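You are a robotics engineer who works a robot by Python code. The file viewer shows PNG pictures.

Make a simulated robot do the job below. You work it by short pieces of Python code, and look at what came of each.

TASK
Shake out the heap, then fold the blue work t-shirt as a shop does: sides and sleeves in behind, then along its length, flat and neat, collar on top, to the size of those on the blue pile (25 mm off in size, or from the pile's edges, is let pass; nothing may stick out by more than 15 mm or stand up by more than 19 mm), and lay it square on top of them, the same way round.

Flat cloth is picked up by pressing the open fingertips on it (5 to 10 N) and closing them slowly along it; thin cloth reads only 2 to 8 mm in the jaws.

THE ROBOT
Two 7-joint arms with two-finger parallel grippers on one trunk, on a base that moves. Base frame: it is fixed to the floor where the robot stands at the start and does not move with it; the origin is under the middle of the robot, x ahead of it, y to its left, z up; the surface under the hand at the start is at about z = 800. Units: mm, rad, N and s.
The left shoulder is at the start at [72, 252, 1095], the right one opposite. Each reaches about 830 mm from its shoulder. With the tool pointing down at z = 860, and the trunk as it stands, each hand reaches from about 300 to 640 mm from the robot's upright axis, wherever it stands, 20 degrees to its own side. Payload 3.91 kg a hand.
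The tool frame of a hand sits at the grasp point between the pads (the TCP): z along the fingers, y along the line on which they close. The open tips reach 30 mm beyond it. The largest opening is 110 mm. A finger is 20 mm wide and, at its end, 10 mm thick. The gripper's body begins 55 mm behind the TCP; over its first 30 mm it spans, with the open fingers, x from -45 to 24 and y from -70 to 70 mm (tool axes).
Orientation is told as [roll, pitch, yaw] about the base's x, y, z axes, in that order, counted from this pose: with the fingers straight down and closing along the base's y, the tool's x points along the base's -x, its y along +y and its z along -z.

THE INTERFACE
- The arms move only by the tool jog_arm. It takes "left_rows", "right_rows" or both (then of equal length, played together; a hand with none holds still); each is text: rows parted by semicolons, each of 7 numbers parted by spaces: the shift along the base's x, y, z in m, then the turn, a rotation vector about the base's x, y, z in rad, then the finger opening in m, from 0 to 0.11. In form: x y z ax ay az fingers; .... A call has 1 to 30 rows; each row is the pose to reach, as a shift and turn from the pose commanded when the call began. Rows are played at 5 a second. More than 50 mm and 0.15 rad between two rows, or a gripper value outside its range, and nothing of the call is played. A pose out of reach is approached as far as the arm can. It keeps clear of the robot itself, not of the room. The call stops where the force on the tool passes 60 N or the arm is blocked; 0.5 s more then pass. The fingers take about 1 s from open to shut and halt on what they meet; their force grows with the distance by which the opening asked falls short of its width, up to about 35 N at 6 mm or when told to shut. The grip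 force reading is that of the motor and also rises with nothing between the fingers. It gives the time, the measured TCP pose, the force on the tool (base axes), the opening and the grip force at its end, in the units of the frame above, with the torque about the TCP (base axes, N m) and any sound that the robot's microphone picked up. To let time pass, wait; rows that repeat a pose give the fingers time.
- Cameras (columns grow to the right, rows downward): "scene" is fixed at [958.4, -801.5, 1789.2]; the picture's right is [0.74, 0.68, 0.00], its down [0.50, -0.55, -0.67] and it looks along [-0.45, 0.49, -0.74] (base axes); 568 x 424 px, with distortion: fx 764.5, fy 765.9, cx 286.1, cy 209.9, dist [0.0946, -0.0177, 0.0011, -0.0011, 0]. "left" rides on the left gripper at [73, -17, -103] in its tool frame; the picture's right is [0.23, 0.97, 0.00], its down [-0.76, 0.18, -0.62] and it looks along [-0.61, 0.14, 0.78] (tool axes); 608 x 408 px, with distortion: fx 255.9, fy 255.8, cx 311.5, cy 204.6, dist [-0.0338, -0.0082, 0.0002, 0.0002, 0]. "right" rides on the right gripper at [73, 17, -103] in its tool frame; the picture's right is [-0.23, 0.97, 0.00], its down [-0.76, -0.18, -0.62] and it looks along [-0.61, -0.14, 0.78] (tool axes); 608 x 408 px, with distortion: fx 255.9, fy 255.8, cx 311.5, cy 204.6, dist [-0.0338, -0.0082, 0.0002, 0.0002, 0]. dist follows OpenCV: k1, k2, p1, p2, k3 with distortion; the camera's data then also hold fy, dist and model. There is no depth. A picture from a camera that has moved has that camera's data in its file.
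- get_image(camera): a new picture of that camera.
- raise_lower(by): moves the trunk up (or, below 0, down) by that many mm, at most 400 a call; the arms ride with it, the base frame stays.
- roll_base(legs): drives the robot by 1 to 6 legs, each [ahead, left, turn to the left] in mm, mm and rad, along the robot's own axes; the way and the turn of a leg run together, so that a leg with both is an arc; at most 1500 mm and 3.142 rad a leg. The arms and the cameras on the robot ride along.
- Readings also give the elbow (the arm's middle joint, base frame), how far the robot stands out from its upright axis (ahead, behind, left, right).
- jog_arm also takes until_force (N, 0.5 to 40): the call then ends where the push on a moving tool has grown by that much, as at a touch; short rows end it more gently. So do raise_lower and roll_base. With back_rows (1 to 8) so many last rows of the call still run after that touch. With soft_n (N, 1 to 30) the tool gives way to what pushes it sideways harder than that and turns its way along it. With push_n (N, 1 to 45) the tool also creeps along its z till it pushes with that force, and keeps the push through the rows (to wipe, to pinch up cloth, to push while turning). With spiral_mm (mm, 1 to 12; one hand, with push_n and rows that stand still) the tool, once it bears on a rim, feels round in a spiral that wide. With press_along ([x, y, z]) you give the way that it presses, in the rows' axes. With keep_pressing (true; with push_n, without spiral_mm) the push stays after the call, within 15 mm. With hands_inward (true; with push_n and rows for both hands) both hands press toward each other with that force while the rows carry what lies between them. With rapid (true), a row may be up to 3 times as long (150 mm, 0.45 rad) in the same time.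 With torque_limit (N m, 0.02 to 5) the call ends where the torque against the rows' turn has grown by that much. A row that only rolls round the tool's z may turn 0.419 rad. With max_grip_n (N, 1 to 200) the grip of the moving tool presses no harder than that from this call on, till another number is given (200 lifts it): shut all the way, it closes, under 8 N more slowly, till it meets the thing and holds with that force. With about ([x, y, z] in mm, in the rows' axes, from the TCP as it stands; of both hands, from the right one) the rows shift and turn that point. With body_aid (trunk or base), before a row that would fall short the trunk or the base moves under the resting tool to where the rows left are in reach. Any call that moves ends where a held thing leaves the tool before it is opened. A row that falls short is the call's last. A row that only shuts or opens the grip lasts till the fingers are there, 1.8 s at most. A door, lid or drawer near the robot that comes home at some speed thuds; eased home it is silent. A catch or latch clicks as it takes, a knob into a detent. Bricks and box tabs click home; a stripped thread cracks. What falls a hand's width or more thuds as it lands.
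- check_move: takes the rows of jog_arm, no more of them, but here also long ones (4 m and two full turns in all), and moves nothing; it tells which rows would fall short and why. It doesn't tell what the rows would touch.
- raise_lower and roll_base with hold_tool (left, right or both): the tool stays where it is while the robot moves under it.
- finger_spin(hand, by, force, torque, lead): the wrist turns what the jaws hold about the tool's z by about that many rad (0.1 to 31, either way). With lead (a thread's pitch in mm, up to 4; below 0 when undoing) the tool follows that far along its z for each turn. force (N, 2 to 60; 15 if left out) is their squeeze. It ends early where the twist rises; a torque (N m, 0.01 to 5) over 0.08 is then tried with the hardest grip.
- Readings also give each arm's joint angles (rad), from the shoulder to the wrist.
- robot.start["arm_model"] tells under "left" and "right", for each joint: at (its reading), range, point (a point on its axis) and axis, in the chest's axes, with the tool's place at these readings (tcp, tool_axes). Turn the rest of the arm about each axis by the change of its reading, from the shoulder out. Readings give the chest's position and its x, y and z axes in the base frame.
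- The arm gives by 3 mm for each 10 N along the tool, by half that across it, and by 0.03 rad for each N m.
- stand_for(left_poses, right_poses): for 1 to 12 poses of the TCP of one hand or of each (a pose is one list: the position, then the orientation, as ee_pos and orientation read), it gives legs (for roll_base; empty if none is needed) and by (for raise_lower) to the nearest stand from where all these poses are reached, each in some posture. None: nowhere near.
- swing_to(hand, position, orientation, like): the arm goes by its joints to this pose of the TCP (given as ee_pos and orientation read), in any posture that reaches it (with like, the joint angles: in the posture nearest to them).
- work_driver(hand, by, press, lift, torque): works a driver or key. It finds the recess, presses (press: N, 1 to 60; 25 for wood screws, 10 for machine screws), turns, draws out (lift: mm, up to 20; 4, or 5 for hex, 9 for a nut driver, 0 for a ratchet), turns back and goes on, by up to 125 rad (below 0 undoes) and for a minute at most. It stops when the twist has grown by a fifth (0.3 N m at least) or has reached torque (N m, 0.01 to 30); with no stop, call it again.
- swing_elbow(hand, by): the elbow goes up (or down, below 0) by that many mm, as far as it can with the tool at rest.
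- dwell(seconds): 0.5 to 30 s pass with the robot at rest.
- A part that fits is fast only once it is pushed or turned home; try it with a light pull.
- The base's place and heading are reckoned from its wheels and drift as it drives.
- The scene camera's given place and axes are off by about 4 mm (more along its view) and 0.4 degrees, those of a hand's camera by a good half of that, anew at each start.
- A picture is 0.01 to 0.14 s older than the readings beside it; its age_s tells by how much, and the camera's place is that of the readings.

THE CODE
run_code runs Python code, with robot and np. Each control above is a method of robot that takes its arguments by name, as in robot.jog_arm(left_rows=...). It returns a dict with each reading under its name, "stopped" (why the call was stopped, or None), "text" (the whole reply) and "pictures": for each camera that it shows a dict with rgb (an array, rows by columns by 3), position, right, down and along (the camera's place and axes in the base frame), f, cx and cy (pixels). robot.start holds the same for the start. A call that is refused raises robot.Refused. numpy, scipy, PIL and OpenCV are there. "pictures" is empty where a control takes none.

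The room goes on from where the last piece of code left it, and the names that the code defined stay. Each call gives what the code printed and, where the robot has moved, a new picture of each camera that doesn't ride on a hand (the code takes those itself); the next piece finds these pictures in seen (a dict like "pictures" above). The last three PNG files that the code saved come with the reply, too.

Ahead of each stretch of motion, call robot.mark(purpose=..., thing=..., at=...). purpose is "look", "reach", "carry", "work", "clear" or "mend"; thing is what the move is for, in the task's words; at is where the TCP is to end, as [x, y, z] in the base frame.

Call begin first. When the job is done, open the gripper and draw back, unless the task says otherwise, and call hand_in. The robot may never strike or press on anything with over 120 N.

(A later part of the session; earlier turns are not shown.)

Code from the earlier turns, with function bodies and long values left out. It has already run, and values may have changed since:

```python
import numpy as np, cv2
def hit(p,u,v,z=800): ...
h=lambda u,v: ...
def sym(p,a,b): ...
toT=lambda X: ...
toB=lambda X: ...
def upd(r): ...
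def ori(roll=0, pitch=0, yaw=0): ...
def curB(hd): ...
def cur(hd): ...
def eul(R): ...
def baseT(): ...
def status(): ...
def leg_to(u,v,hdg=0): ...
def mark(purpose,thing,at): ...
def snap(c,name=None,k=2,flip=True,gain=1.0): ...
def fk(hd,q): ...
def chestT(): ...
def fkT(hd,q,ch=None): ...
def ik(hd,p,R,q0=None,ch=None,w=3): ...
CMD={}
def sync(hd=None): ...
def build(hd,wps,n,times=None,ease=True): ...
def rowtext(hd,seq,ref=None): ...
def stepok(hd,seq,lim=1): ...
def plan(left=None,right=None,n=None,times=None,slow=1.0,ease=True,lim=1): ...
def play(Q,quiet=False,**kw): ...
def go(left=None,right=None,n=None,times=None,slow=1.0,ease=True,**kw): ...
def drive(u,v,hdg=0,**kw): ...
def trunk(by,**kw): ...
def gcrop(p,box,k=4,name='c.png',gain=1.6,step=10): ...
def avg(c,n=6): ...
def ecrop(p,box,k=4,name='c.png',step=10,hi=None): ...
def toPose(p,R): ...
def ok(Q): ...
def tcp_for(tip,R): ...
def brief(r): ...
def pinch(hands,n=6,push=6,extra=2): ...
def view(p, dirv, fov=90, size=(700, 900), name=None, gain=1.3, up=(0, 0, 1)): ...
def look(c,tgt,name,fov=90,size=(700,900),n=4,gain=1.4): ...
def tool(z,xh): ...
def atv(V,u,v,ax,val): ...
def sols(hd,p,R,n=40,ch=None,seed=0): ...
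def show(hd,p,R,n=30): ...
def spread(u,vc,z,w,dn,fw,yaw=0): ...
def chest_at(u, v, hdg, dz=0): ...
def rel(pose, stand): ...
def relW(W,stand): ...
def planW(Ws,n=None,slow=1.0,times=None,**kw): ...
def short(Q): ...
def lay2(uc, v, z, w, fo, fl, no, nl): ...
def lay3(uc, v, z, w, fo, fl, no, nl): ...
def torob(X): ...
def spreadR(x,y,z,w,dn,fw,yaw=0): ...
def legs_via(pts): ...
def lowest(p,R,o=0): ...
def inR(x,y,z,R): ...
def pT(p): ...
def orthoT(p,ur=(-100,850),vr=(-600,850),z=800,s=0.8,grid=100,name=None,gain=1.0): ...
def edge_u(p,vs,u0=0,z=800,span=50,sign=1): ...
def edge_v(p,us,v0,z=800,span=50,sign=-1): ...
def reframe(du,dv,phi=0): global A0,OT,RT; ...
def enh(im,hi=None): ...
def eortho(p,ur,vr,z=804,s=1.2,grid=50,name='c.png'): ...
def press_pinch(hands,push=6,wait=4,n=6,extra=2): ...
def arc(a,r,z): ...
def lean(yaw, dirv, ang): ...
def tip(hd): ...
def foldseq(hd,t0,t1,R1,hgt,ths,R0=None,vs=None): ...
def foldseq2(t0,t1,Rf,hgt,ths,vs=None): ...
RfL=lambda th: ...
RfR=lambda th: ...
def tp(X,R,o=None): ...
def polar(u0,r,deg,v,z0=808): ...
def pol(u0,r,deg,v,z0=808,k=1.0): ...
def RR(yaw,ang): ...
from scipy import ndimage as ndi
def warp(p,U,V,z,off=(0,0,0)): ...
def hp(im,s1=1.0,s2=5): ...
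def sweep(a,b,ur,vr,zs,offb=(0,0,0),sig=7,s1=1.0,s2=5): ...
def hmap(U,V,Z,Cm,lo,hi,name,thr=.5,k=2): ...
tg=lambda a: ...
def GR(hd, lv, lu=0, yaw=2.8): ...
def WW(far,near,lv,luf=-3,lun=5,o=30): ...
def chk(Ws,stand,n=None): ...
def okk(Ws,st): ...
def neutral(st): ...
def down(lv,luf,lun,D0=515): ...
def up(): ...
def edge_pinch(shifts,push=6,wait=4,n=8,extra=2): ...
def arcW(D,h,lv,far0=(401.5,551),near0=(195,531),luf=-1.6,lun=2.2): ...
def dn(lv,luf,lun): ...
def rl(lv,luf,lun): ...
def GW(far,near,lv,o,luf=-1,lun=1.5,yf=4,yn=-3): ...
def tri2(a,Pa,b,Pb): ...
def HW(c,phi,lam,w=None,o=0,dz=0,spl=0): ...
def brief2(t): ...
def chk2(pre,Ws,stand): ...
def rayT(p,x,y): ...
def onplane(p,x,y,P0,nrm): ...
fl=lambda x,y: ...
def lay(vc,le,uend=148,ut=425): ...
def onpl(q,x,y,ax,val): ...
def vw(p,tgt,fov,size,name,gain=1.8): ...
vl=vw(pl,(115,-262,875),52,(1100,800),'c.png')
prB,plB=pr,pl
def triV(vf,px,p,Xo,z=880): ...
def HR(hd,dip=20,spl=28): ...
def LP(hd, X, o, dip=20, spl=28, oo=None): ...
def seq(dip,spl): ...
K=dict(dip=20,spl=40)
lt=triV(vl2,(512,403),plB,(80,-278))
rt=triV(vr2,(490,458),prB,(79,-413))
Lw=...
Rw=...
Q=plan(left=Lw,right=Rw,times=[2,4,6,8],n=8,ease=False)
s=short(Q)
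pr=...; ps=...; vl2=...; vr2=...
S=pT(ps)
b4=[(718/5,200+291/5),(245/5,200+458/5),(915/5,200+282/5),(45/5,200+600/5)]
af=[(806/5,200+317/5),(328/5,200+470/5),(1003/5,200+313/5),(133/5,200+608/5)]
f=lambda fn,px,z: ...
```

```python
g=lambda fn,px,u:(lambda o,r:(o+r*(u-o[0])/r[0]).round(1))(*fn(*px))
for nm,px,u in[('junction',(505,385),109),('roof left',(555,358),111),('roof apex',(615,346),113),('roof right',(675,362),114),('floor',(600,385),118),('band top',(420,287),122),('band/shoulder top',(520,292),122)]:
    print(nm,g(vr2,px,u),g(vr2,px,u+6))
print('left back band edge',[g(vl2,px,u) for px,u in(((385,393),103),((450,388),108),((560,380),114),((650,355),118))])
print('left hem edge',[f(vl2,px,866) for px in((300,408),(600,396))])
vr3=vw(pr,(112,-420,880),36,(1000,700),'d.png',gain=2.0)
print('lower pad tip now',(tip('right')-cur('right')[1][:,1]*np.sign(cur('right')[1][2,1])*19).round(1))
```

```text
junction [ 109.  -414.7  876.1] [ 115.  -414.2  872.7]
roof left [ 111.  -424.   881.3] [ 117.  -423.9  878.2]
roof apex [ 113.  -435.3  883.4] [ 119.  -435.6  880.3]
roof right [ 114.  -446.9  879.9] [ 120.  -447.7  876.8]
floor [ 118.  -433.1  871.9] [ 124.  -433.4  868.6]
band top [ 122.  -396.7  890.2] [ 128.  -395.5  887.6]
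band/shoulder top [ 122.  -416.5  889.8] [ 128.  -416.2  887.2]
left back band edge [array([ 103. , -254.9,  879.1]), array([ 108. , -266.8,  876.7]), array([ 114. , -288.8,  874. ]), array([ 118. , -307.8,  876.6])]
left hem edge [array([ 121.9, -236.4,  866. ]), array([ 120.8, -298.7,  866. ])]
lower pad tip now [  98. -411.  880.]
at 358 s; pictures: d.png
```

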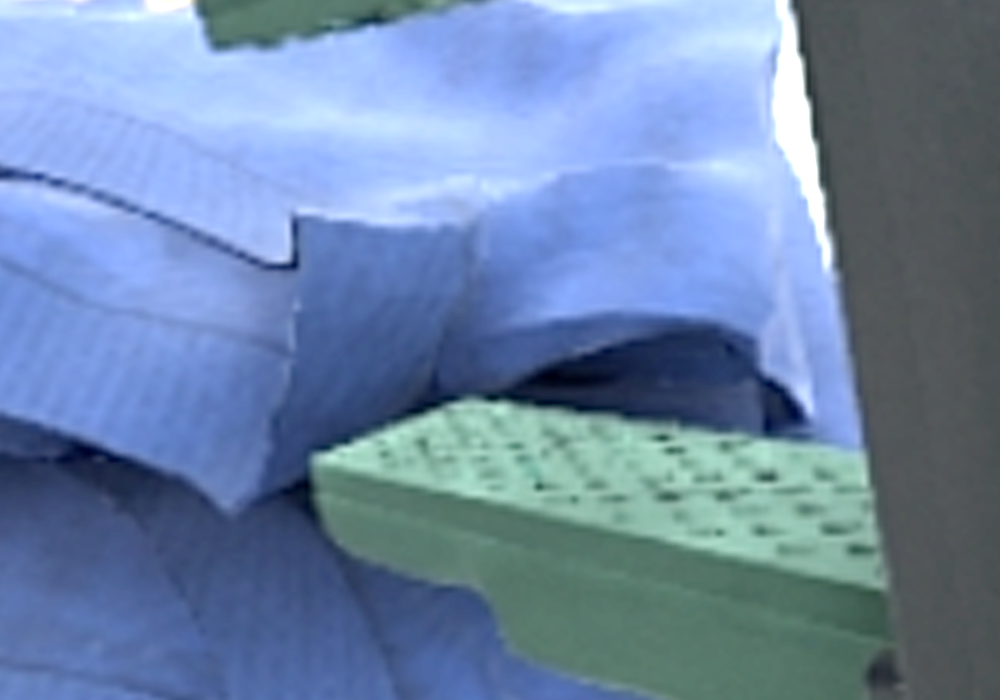

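```python
sync()
def seq2(dip,spl):
    k=dict(dip=dip,spl=spl); t=np.tan(np.radians(spl))
    Ls=[LP('left',(92,-262,882),34,dip=dip,spl=(40+spl)/2),LP('left',(100,-228+37*t-6,882),36,**k),LP('left',(112,-228+25*t,881),36,**k),LP('left',(137,-228,876),36,**k),LP('left',(137,-228,876),0,**k),LP('left',(104,-222,880),0,**k),LP('left',(104,-222,876),30,**k),LP('left',(70,-222+34*t,886),30,**k)]
    Rs=[LP('right',(92,-424,882),36,dip=dip,spl=(40+spl)/2),LP('right',(95,-429-33*t+3,882),32,**k),LP('right',(102,-429-26*t,881),30,**k),LP('right',(128,-429,875.5),30,**k),LP('right',(128,-429,875.5),0,**k),LP('right',(103,-439,880),0,**k),LP('right',(103,-439,876),30,**k),LP('right',(70,-439-33*t,886),30,**k)]
    return Ls,Rs
for dip,spl in[(20,15),(20,22),(20,28),(20,34),(15,28),(15,34),(12,30)]:
    Ls,Rs=seq2(dip,spl); print(dip,spl,brief2(short(plan(left=Ls,right=Rs,times=list(range(1,9)),n=24))),lowest(*Rs[4]))
```

```text
20 15 L4-24j R4-24j (np.float64(866.1), np.float64(838.8))
20 22 L6-24j R5-24j (np.float64(866.1), np.float64(838.8))
20 28 R12j (np.float64(866.1), np.float64(838.8))
20 34 ok (np.float64(866.1), np.float64(838.8))
15 28 ok (np.float64(865.8), np.float64(829.9))
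15 34 ok (np.float64(865.8), np.float64(829.9))
12 30 ok (np.float64(865.7), np.float64(824.7))
at 358 s; pictures: scene
```

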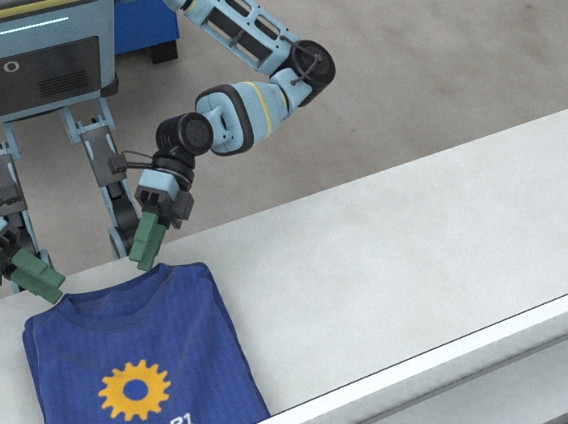

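```python
Ls,Rs=seq2(17,30); print(brief2(short(plan(left=Ls,right=Rs,times=list(range(1,9)),n=24))))
K=dict(dip=17,spl=30)
Q=plan(left=Ls[:3],right=Rs[:3],times=[1.3,4.2,5.5],n=6); s=short(Q); print(s)
if 'every row' in s:
    mark('mend','blue work t-shirt: shoulders',Ls[3][0]); play(Q)
    pr=avg('right',10); pl=avg('left',10); ps=avg('scene',8)
    vl3=vw(pl,(128,-228,885),44,(1000,760),'c.png',gain=1.9); vr3=vw(pr,(115,-428,882),44,(1000,760),'d.png',gain=1.9)
    eortho(ps,(40,220),(-480,-150),z=882,s=3.4,grid=25,name='e.png')
```

```text
ok
every row is in reach
stops so far: 1
left [  91.5 -201.5  907. ] [-72.9   0.1  59.7] open 36.8 grip 0.0 F [-0.5 -0.6  1.6] q [ 0.94  0.74 -0.66  2.23 -2.83  0.8  -0.98] elb [-250.  119.  868.]
right [  80.7 -455.6  904.4] [ 72.8   0.2 -60.1] open 29.4 grip 0.1 F [ 0.8 -1.4 -0.5] q [ 0.77  0.44 -0.47  2.26 -2.86  0.96 -1.28] elb [-271. -727.  803.]
base [-444.1 -343.4] 0.5 chest [-390. -346. 1104.] tilt 30.2 trunk [-358.0, 156.0] t 360.1 stopped None
at 360 s; pictures: scene, c.png, d.png, e.png
```

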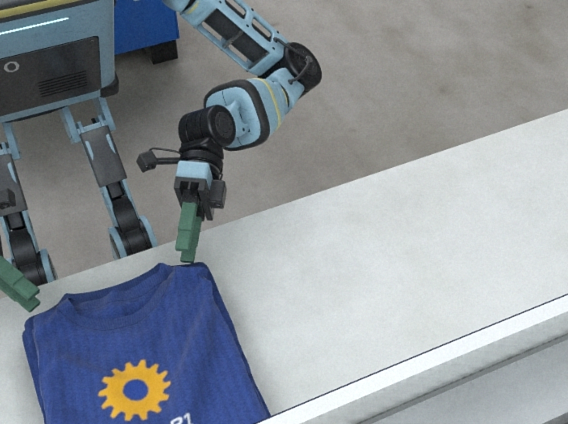

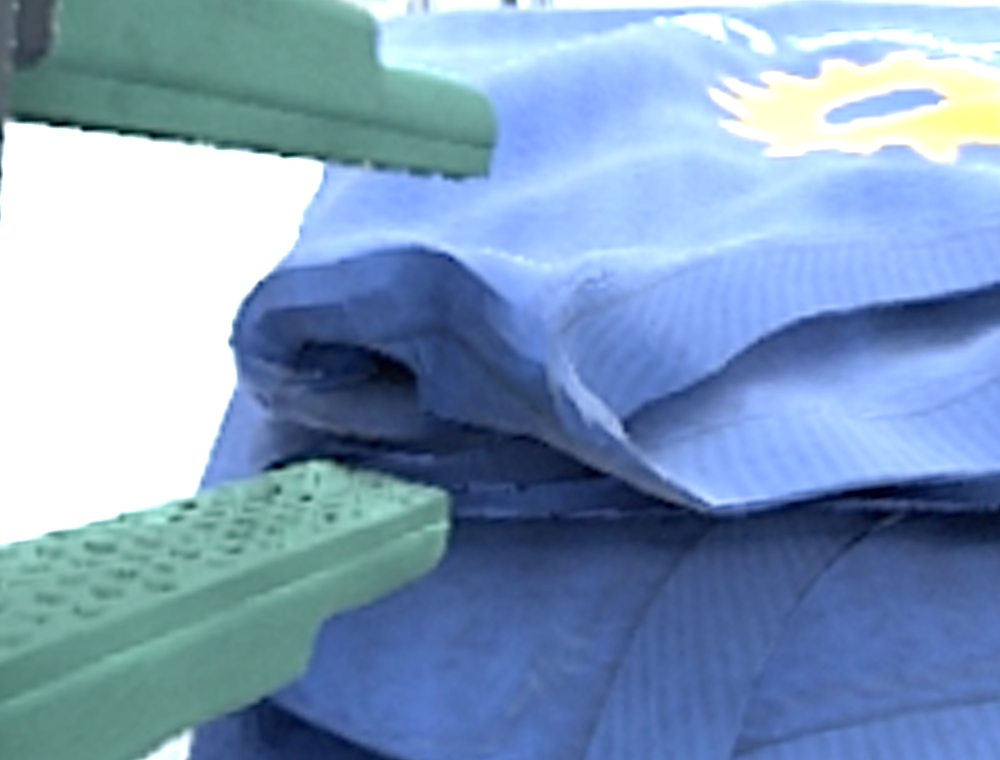

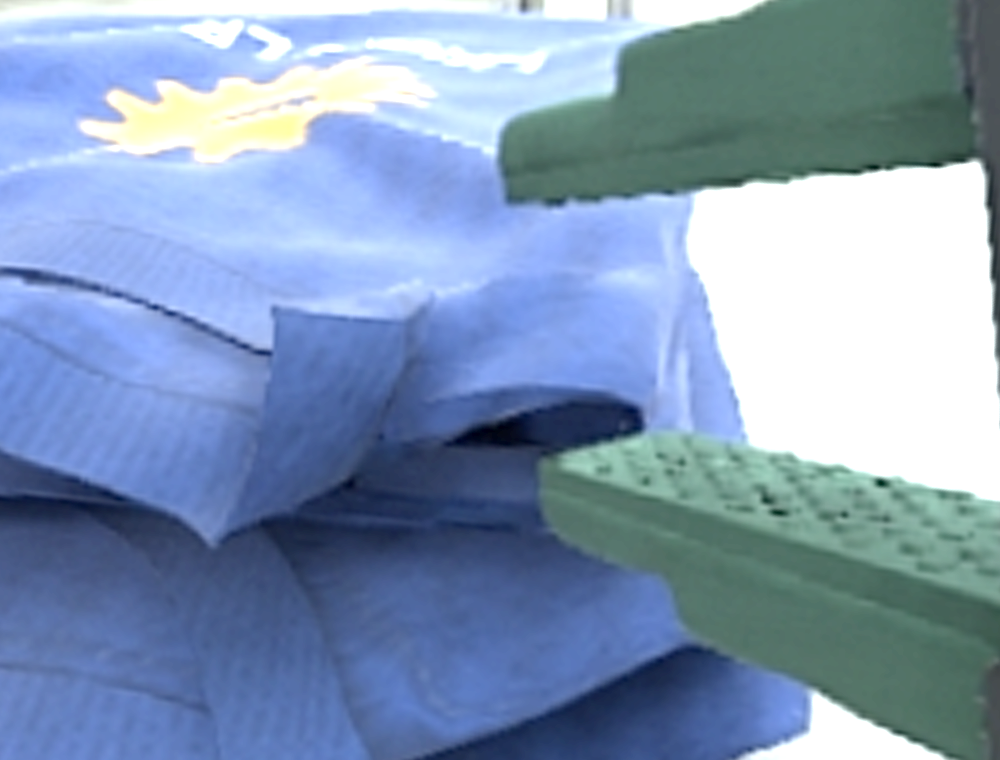

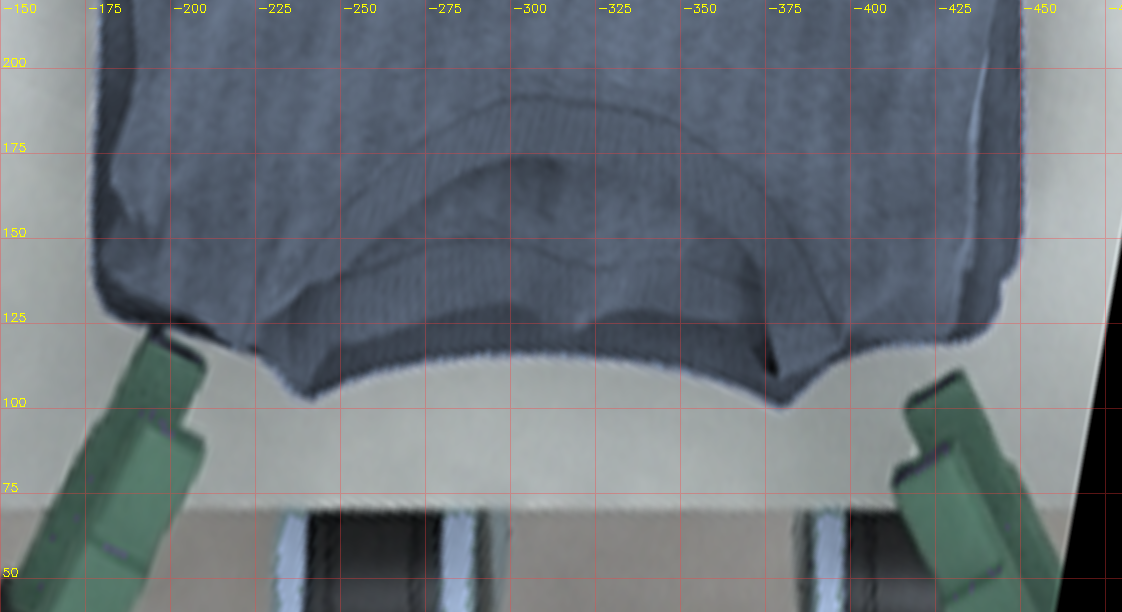

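```python
def tri_r(a,b,sh):
    (o1,r1),(o2,r2)=a,b; o2=o2+np.array(sh); A_=np.zeros((3,3)); b_=np.zeros(3)
    for o,r in((o1,r1),(o2,r2)): M=np.eye(3)-np.outer(r,r); A_+=M; b_+=M@o
    X=np.linalg.solve(A_,b_); return X.round(1),round(float(np.linalg.norm(np.cross(X-o1,r1))),1)
sh=(22.5,21.5,-3)
print('tip',tri_r(vl3(712,510),vl(612,512),sh))
print('curtain corner',tri_r(vl3(420,412),vl(432,378),sh),[g(vl3,(420,412),u) for u in(128,134,140)])
print('peak',tri_r(vl3(430,246),vl(437,225),sh))
print('edge',[g(vl3,px,u) for px,u in(((520,435),126),((600,470),116))])
print('hem',[f(vl3,(500,517),z) for z in(862,866)],[g(vl3,(480,455),u) for u in(128,135)],[g(vl3,(480,485),u) for u in(124,130)])
print('R roof',[g(vr3,px,u) for px,u in(((385,440),109),((480,398),112),((560,388),113),((640,405),114))],'inner',g(vr3,(560,403),118),'floor',[g(vr3,(480,447),u) for u in(115,122)],'hem',f(vr3,(480,527),864))
```

```text
tip (array([ 111.7, -254.4,  872.6]), 0.4)
curtain corner (array([ 144.6, -218. ,  870.8]), 1.9) [array([ 128. , -217.1,  880.6]), array([ 134. , -217.1,  877.7]), array([ 140. , -217.1,  874.9])]
peak (array([ 148. , -219.7,  896.8]), 1.0)
edge [array([ 126. , -230.6,  877.6]), array([ 116. , -240.1,  877.1])]
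hem [array([ 130.7, -228.2,  862. ]), array([ 123.9, -227.7,  866. ])] [array([ 128. , -225.2,  873.7]), array([ 135. , -225.6,  870. ])] [array([ 124. , -225. ,  871.1]), array([ 130. , -225.3,  867.8])]
R roof [array([ 109. , -413. ,  875.4]), array([ 112. , -425.5,  880.6]), array([ 113. , -436.2,  882. ]), array([ 114. , -446.9,  879.4])] inner [ 118.  -436.1  877.4] floor [array([ 115. , -425.2,  871.7]), array([ 122. , -424.6,  868.1])] hem [ 106.5 -425.9  864. ]
at 360 s; pictures: none, as the robot has not moved
```

```python
Lw=[LP('left',(100,-222,881),36,**K),LP('left',(94,-238,875),34,**K),LP('left',(116,-251,874.8),34,**K),LP('left',(119,-252,882),34,**K),LP('left',(127,-255,883),34,**K)]
Rw=[LP('right',(104,-443,879),30,**K),LP('right',(108,-441,876.5),30,**K),LP('right',(118,-436,875.6),30,**K),LP('right',(124,-433,875.6),30,**K),LP('right',(129,-430.5,876.5),30,**K)]
Q=plan(left=Lw,right=Rw,times=[1.5,3.5,6.5,8,9.5],n=10,ease=False); s=short(Q); print(s,min(lowest(*x)[0] for hd in Q for x in Q[hd]))
if 'every row' in s:
    mark('mend','blue work t-shirt: collar tip and shoulder',Lw[-1][0]); play(Q,until_force=3.5)
    pr=avg('right',10); pl=avg('left',10); ps=avg('scene',8)
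    vl3=vw(pl,(122,-250,890),50,(1000,760),'c.png',gain=1.9); vr3=vw(pr,(118,-428,884),50,(1000,760),'d.png',gain=1.9)
    eortho(ps,(40,220),(-480,-150),z=882,s=3.4,grid=25,name='e.png')
```

```text
every row is in reach 865.3
stops so far: 1
left [ 106.  -242.8  907. ] [-73.1   0.1  59.7] open 33.8 grip 0.1 F [-0.6 -0.6  1.9] q [ 0.87  0.44 -0.54  2.16 -2.84  0.92 -1.25] elb [-246.   35.  814.]
right [ 108.2 -442.5  899.8] [ 72.8   0.2 -60.1] open 29.4 grip 0.0 F [ 0.5 -1.4 -0.3] q [ 0.84  0.39 -0.5   2.16 -2.86  0.93 -1.29] elb [-250. -711.  804.]
base [-444.  -343.4] 0.5 chest [-390. -346. 1104.] tilt 30.2 trunk [-358.0, 156.0] t 363.6 stopped None
at 364 s; pictures: scene, c.png, d.png, e.png
```

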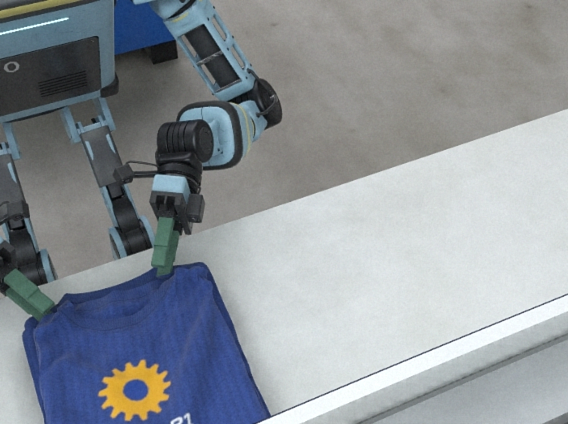

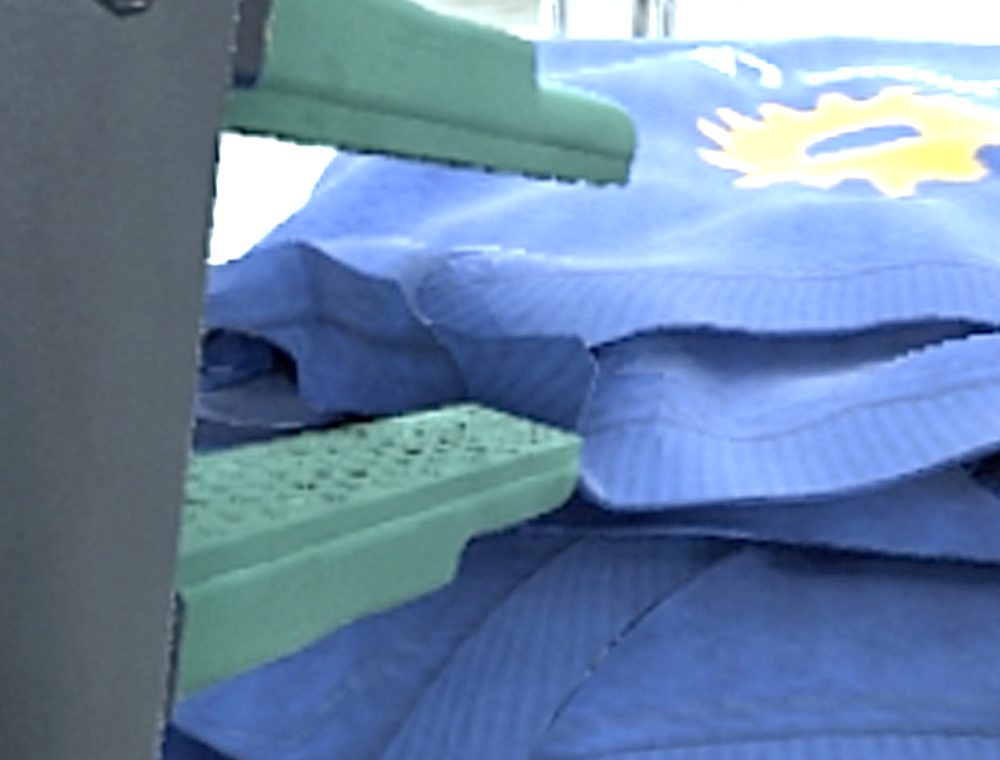

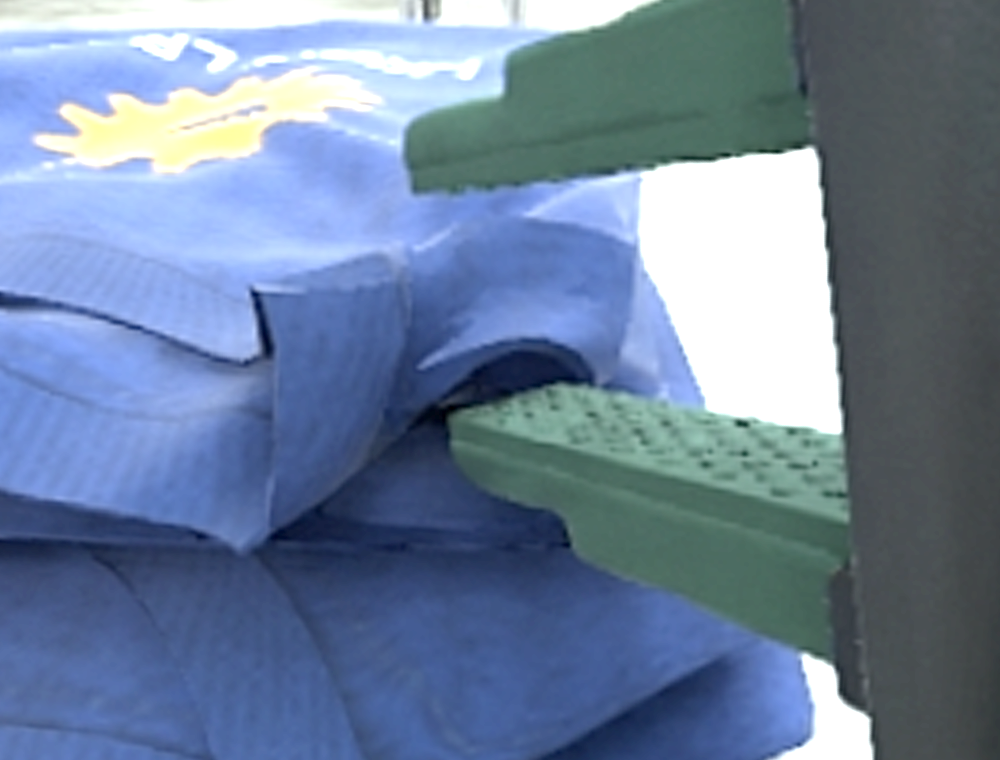

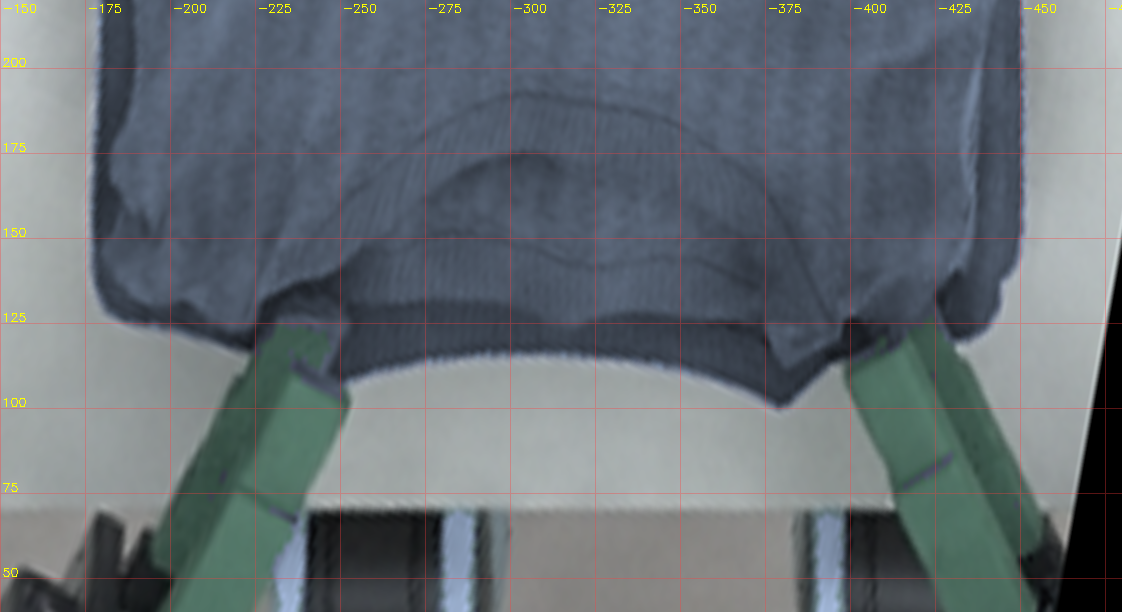

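```python
sync()
Lw=[LP('left',(114,-246,890),34,dip=22,spl=30),LP('left',(114,-228,903),34,dip=52,spl=28),LP('left',(122,-216,900),33,dip=80,spl=25),LP('left',(124,-216,873),33,dip=84,spl=25)]
Rw=[LP('right',(117,-436,884),32,dip=22,spl=29),LP('right',(110,-436,900),34,dip=52,spl=22),LP('right',(111,-435,898),36,dip=80,spl=12),LP('right',(113,-435,872.5),36,dip=84,spl=12)]
Q=plan(left=Lw,right=Rw,times=[1.2,5,8.8,11],n=12); s=short(Q); print(s,len(Q['left']),min(lowest(*x)[0] for hd in Q for x in Q[hd]))
if 'every row' in s:
    mark('mend','blue work t-shirt: shoulders',Lw[-1][0]); play(Q)
    pr=avg('right',10); pl=avg('left',10); ps=avg('scene',8)
    snap('right','r.png',gain=1.5); snap('left','l.png',gain=1.5)
    eortho(ps,(40,220),(-480,-150),z=882,s=3.4,grid=25,name='e.png')
```

```text
every row is in reach 13 871.0
stops so far: 1
left [ 136.8 -221.3  905.2] [-5.9 -0.2 65.1] open 33.8 grip 0.1 F [-0.1  0.2  0.5] q [ 1.74  0.38 -1.02  1.51 -2.01  1.85 -1.07] elb [-72.   7. 995.]
right [ 126.9 -431.2  904.1] [  6.1   0.  -77.9] open 35.4 grip 0.0 F [-0.3 -0.1  0.7] q [ 1.69  0.29 -0.97  1.52 -2.11  1.92 -0.79] elb [ -64. -665.  980.]
base [-444.1 -343.5] 0.5 chest [-390. -346. 1103.] tilt 30.2 trunk [-358.0, 156.0] t 366.6 stopped None
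at 367 s; pictures: scene, r.png, l.png, e.png
```

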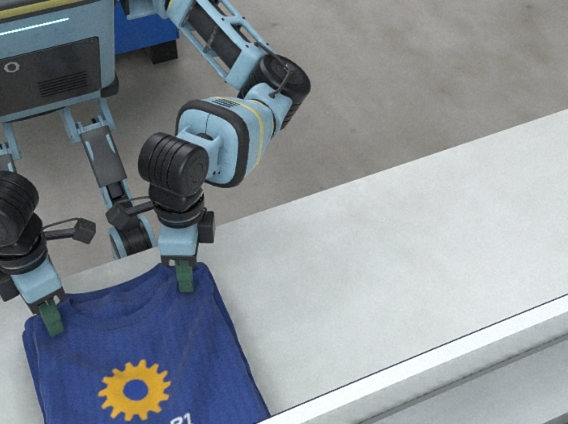

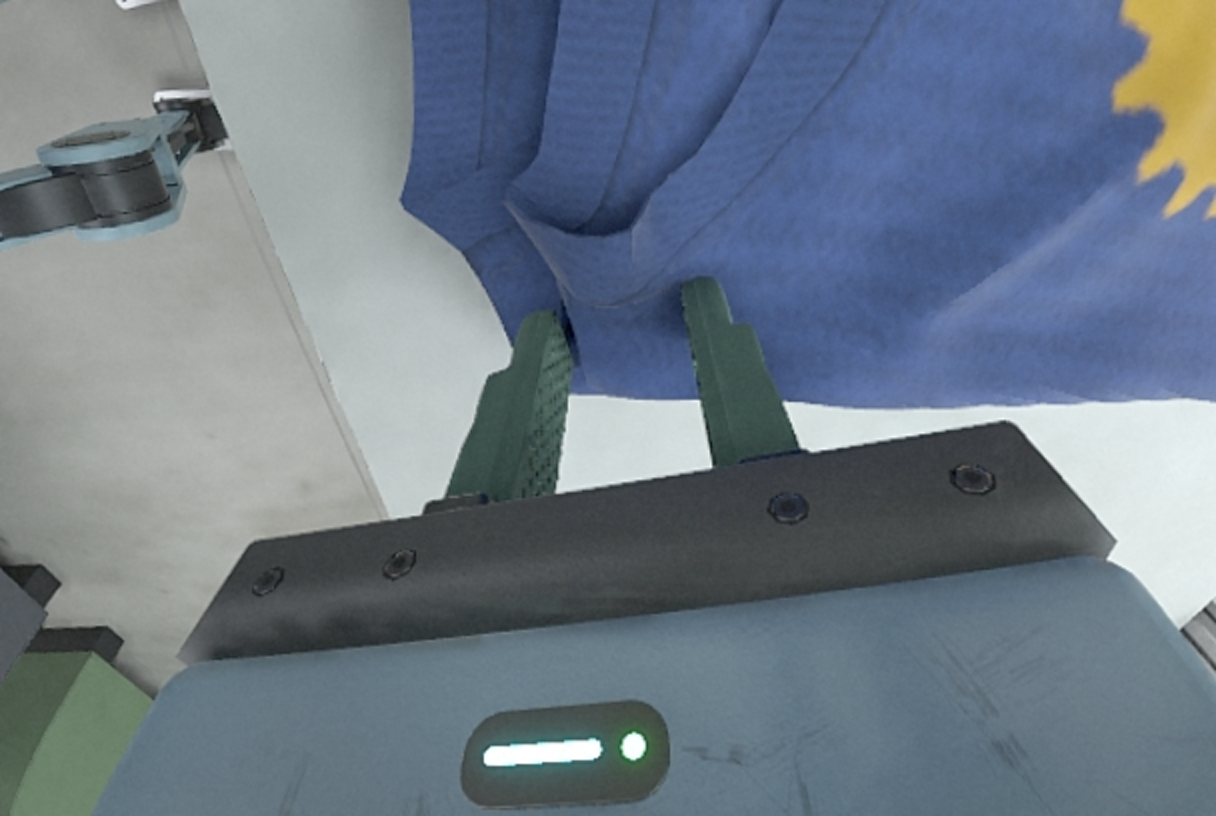

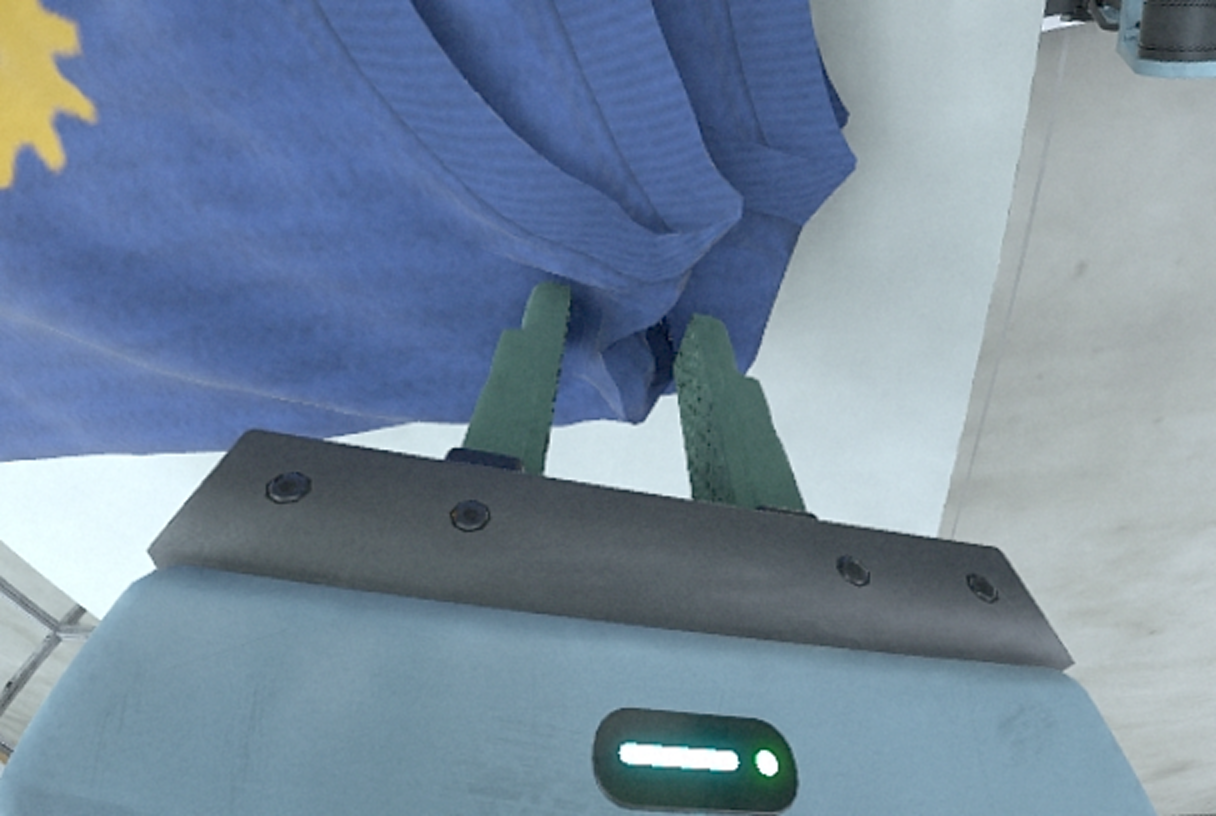

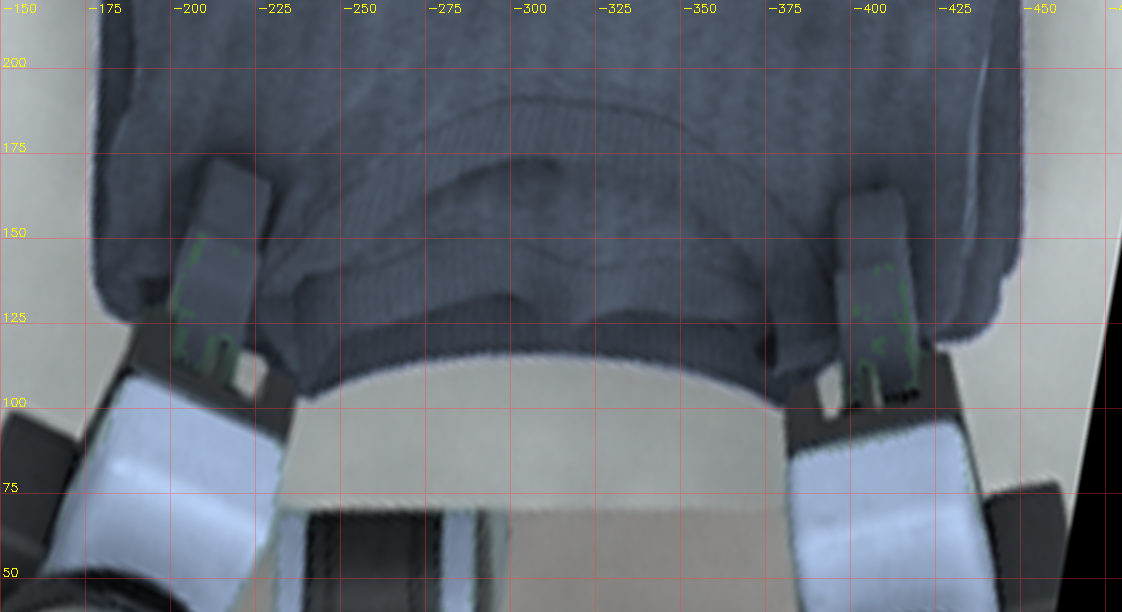

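```python
psC=ps
Q={}
for hd in('left','right'):
    p,R,o=CMD[hd]; fw=R[:,1]*np.sign(R[0,1]); fw=np.array([fw[0],fw[1],0]); rows=[(p+[0,0,-2.5],R,o)]
    for f_ in(.2,.4,.6): rows.append((p+[0,0,-2.5-1.5*f_]+fw*5*f_,R,o*(1-f_)))
    rows+=[(p+[0,0,-4]+fw*5,R,0)]*4; Q[hd]=rows
s=short(Q); print(s,min(lowest(*x)[0] for hd in Q for x in Q[hd]))
if 'every row' in s:
    play(Q)
    pr=avg('right',6); pl=avg('left',6); ps=avg('scene',8)
    snap('right','r.png',gain=1.5); snap('left','l.png',gain=1.5); print(tip('left'),tip('right'))
```

```text
every row is in reach 869.0
stops so far: 1
left [ 139.8 -224.2  902.8] [-6.1 -0.2 65. ] open 4.6 grip 7.5 F [-0.6 -0.8  3.8] q [ 1.79  0.4  -1.11  1.49 -1.96  1.78 -1.05] elb [ -69.   13. 1010.]
right [ 131.4 -430.5  901.1] [  6.    0.  -77.9] open 4.1 grip 7.4 F [-1.1 -0.   3.3] q [ 1.78  0.33 -1.12  1.5  -1.99  1.8  -0.75] elb [ -58. -677. 1007.]
base [-444.1 -343.5] 0.5 chest [-391. -346. 1104.] tilt 30.2 trunk [-358.0, 156.0] t 368.3 stopped None
[ 143.37887317 -225.03651697  870.72471964] [ 135.37415173 -430.24422724  870.38151234]
at 368 s; pictures: scene, r.png, l.png
```

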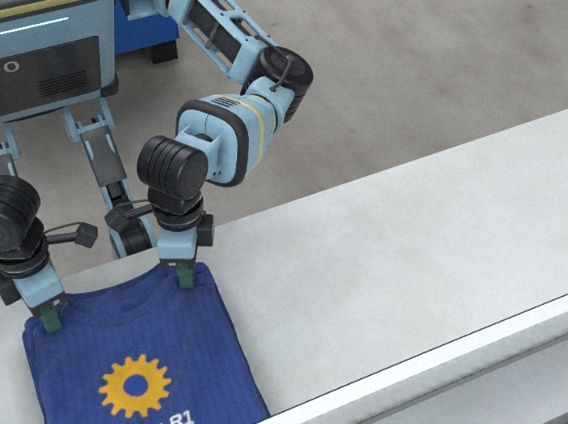

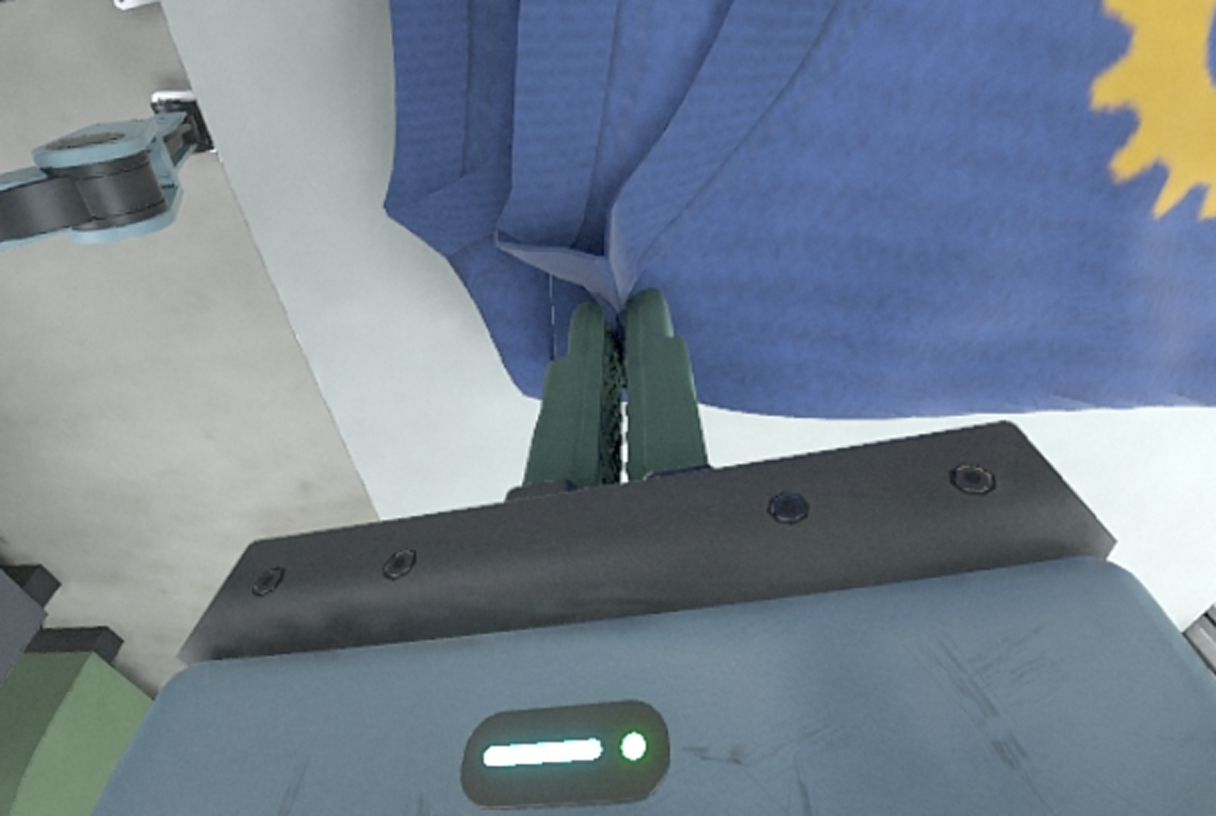

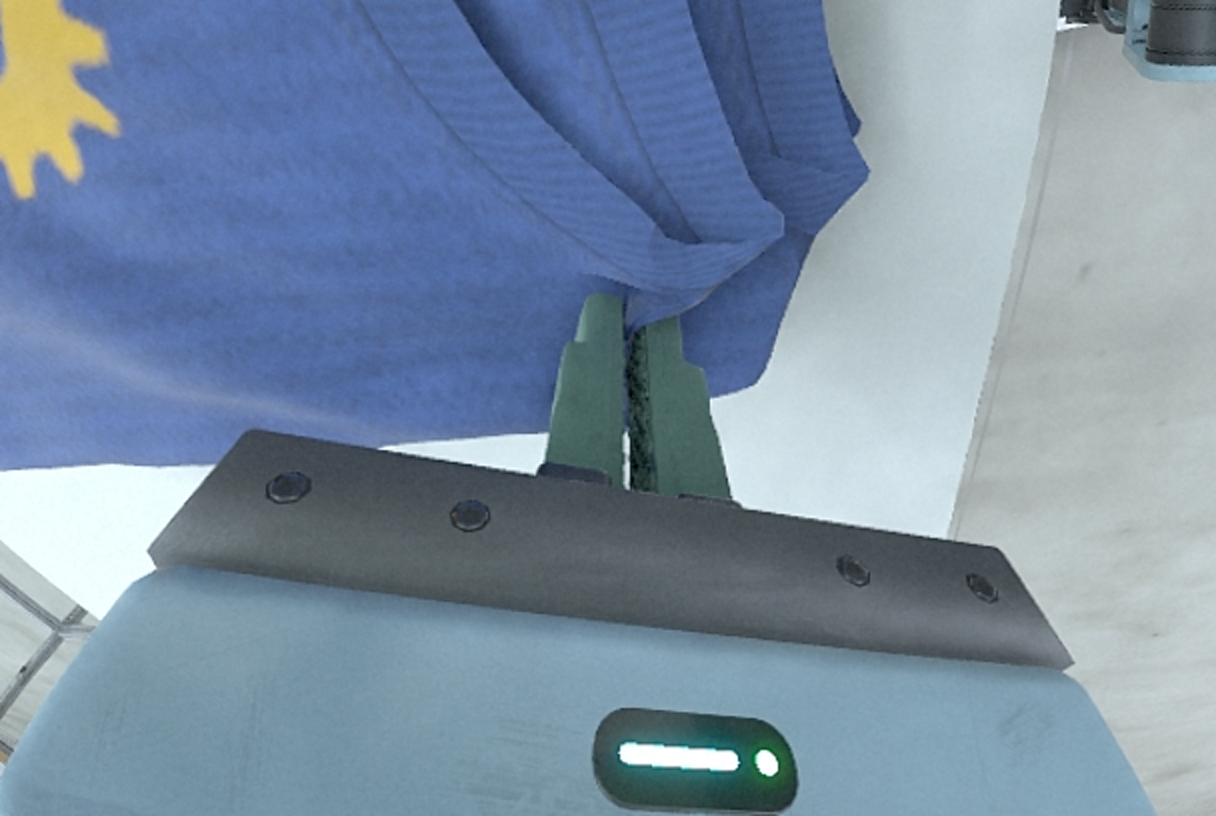

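```python
def gear(p,z=885):
    q=pT(p); im=p['rgb'].astype(int); m=(im[...,0]>170)&(im[...,2]<120)&(im[...,1]>110); m[:300]=0; m[:,260:]=0
    lab,n=ndi.label(m); k=np.argmax(ndi.sum(m,lab,range(1,n+1)))+1; mm=ndi.binary_fill_holes(lab==k); y,x=ndi.center_of_mass(mm); return hit(q,x,y,z)[:2].round(1)
print(gear(psC),gear(ps))
for hd in('left','right'): CMD[hd]=(CMD[hd][0],CMD[hd][1],0)
pL,RL_,_=CMD['left']; pR,RR_,_=CMD['right']
Q=plan(left=[(pL+[0,0,9],RL_,0),(pL+[-7,4,17],RL_,0),(pL+[-16,7,18],RL_,0)],right=[(pR+[0,0,9],RR_,0),(pR+[-5,-4,17],RR_,0),(pR+[-12,-7,18],RR_,0)],n=6); s=short(Q); print(s)
if 'every row' in s:
    mark('mend','blue work t-shirt: draw the collar end to the pile edge',Q['left'][-1][0]); play(Q)
    pr=avg('right',6); pl=avg('left',6); ps=avg('scene',8); print(gear(ps),tip('left'),tip('right'))
    snap('right','r.png',gain=1.5); snap('left','l.png',gain=1.5)
    eortho(ps,(0,400),(-520,-140),z=882,s=2.4,name='e.png')
```

```text
[ 293.6 -334.4] [ 288.  -332.5]
every row is in reach
stops so far: 1
left [ 124.7 -216.8  918.9] [-6.2 -0.3 65. ] open 2.5 grip 34.8 F [ 0.6 -0.9  0.1] q [ 1.83  0.45 -1.15  1.57 -1.88  1.78 -1.  ] elb [ -72.   29. 1026.]
right [ 119.8 -437.   918. ] [  6.1   0.1 -77.9] open 3.7 grip 5.9 F [0.4 0.7 0.1] q [ 1.88  0.39 -1.23  1.57 -1.86  1.76 -0.68] elb [ -57. -698. 1036.]
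base [-444.1 -343.4] 0.5 chest [-390. -346. 1105.] tilt 30.1 trunk [-358.0, 156.0] t 369.9 stopped None
[ 270.7 -326.5] [ 127.37887317 -218.03651697  888.72471964] [ 123.37415173 -437.24422724  888.38151234]
at 370 s; pictures: scene, r.png, l.png, e.png
```

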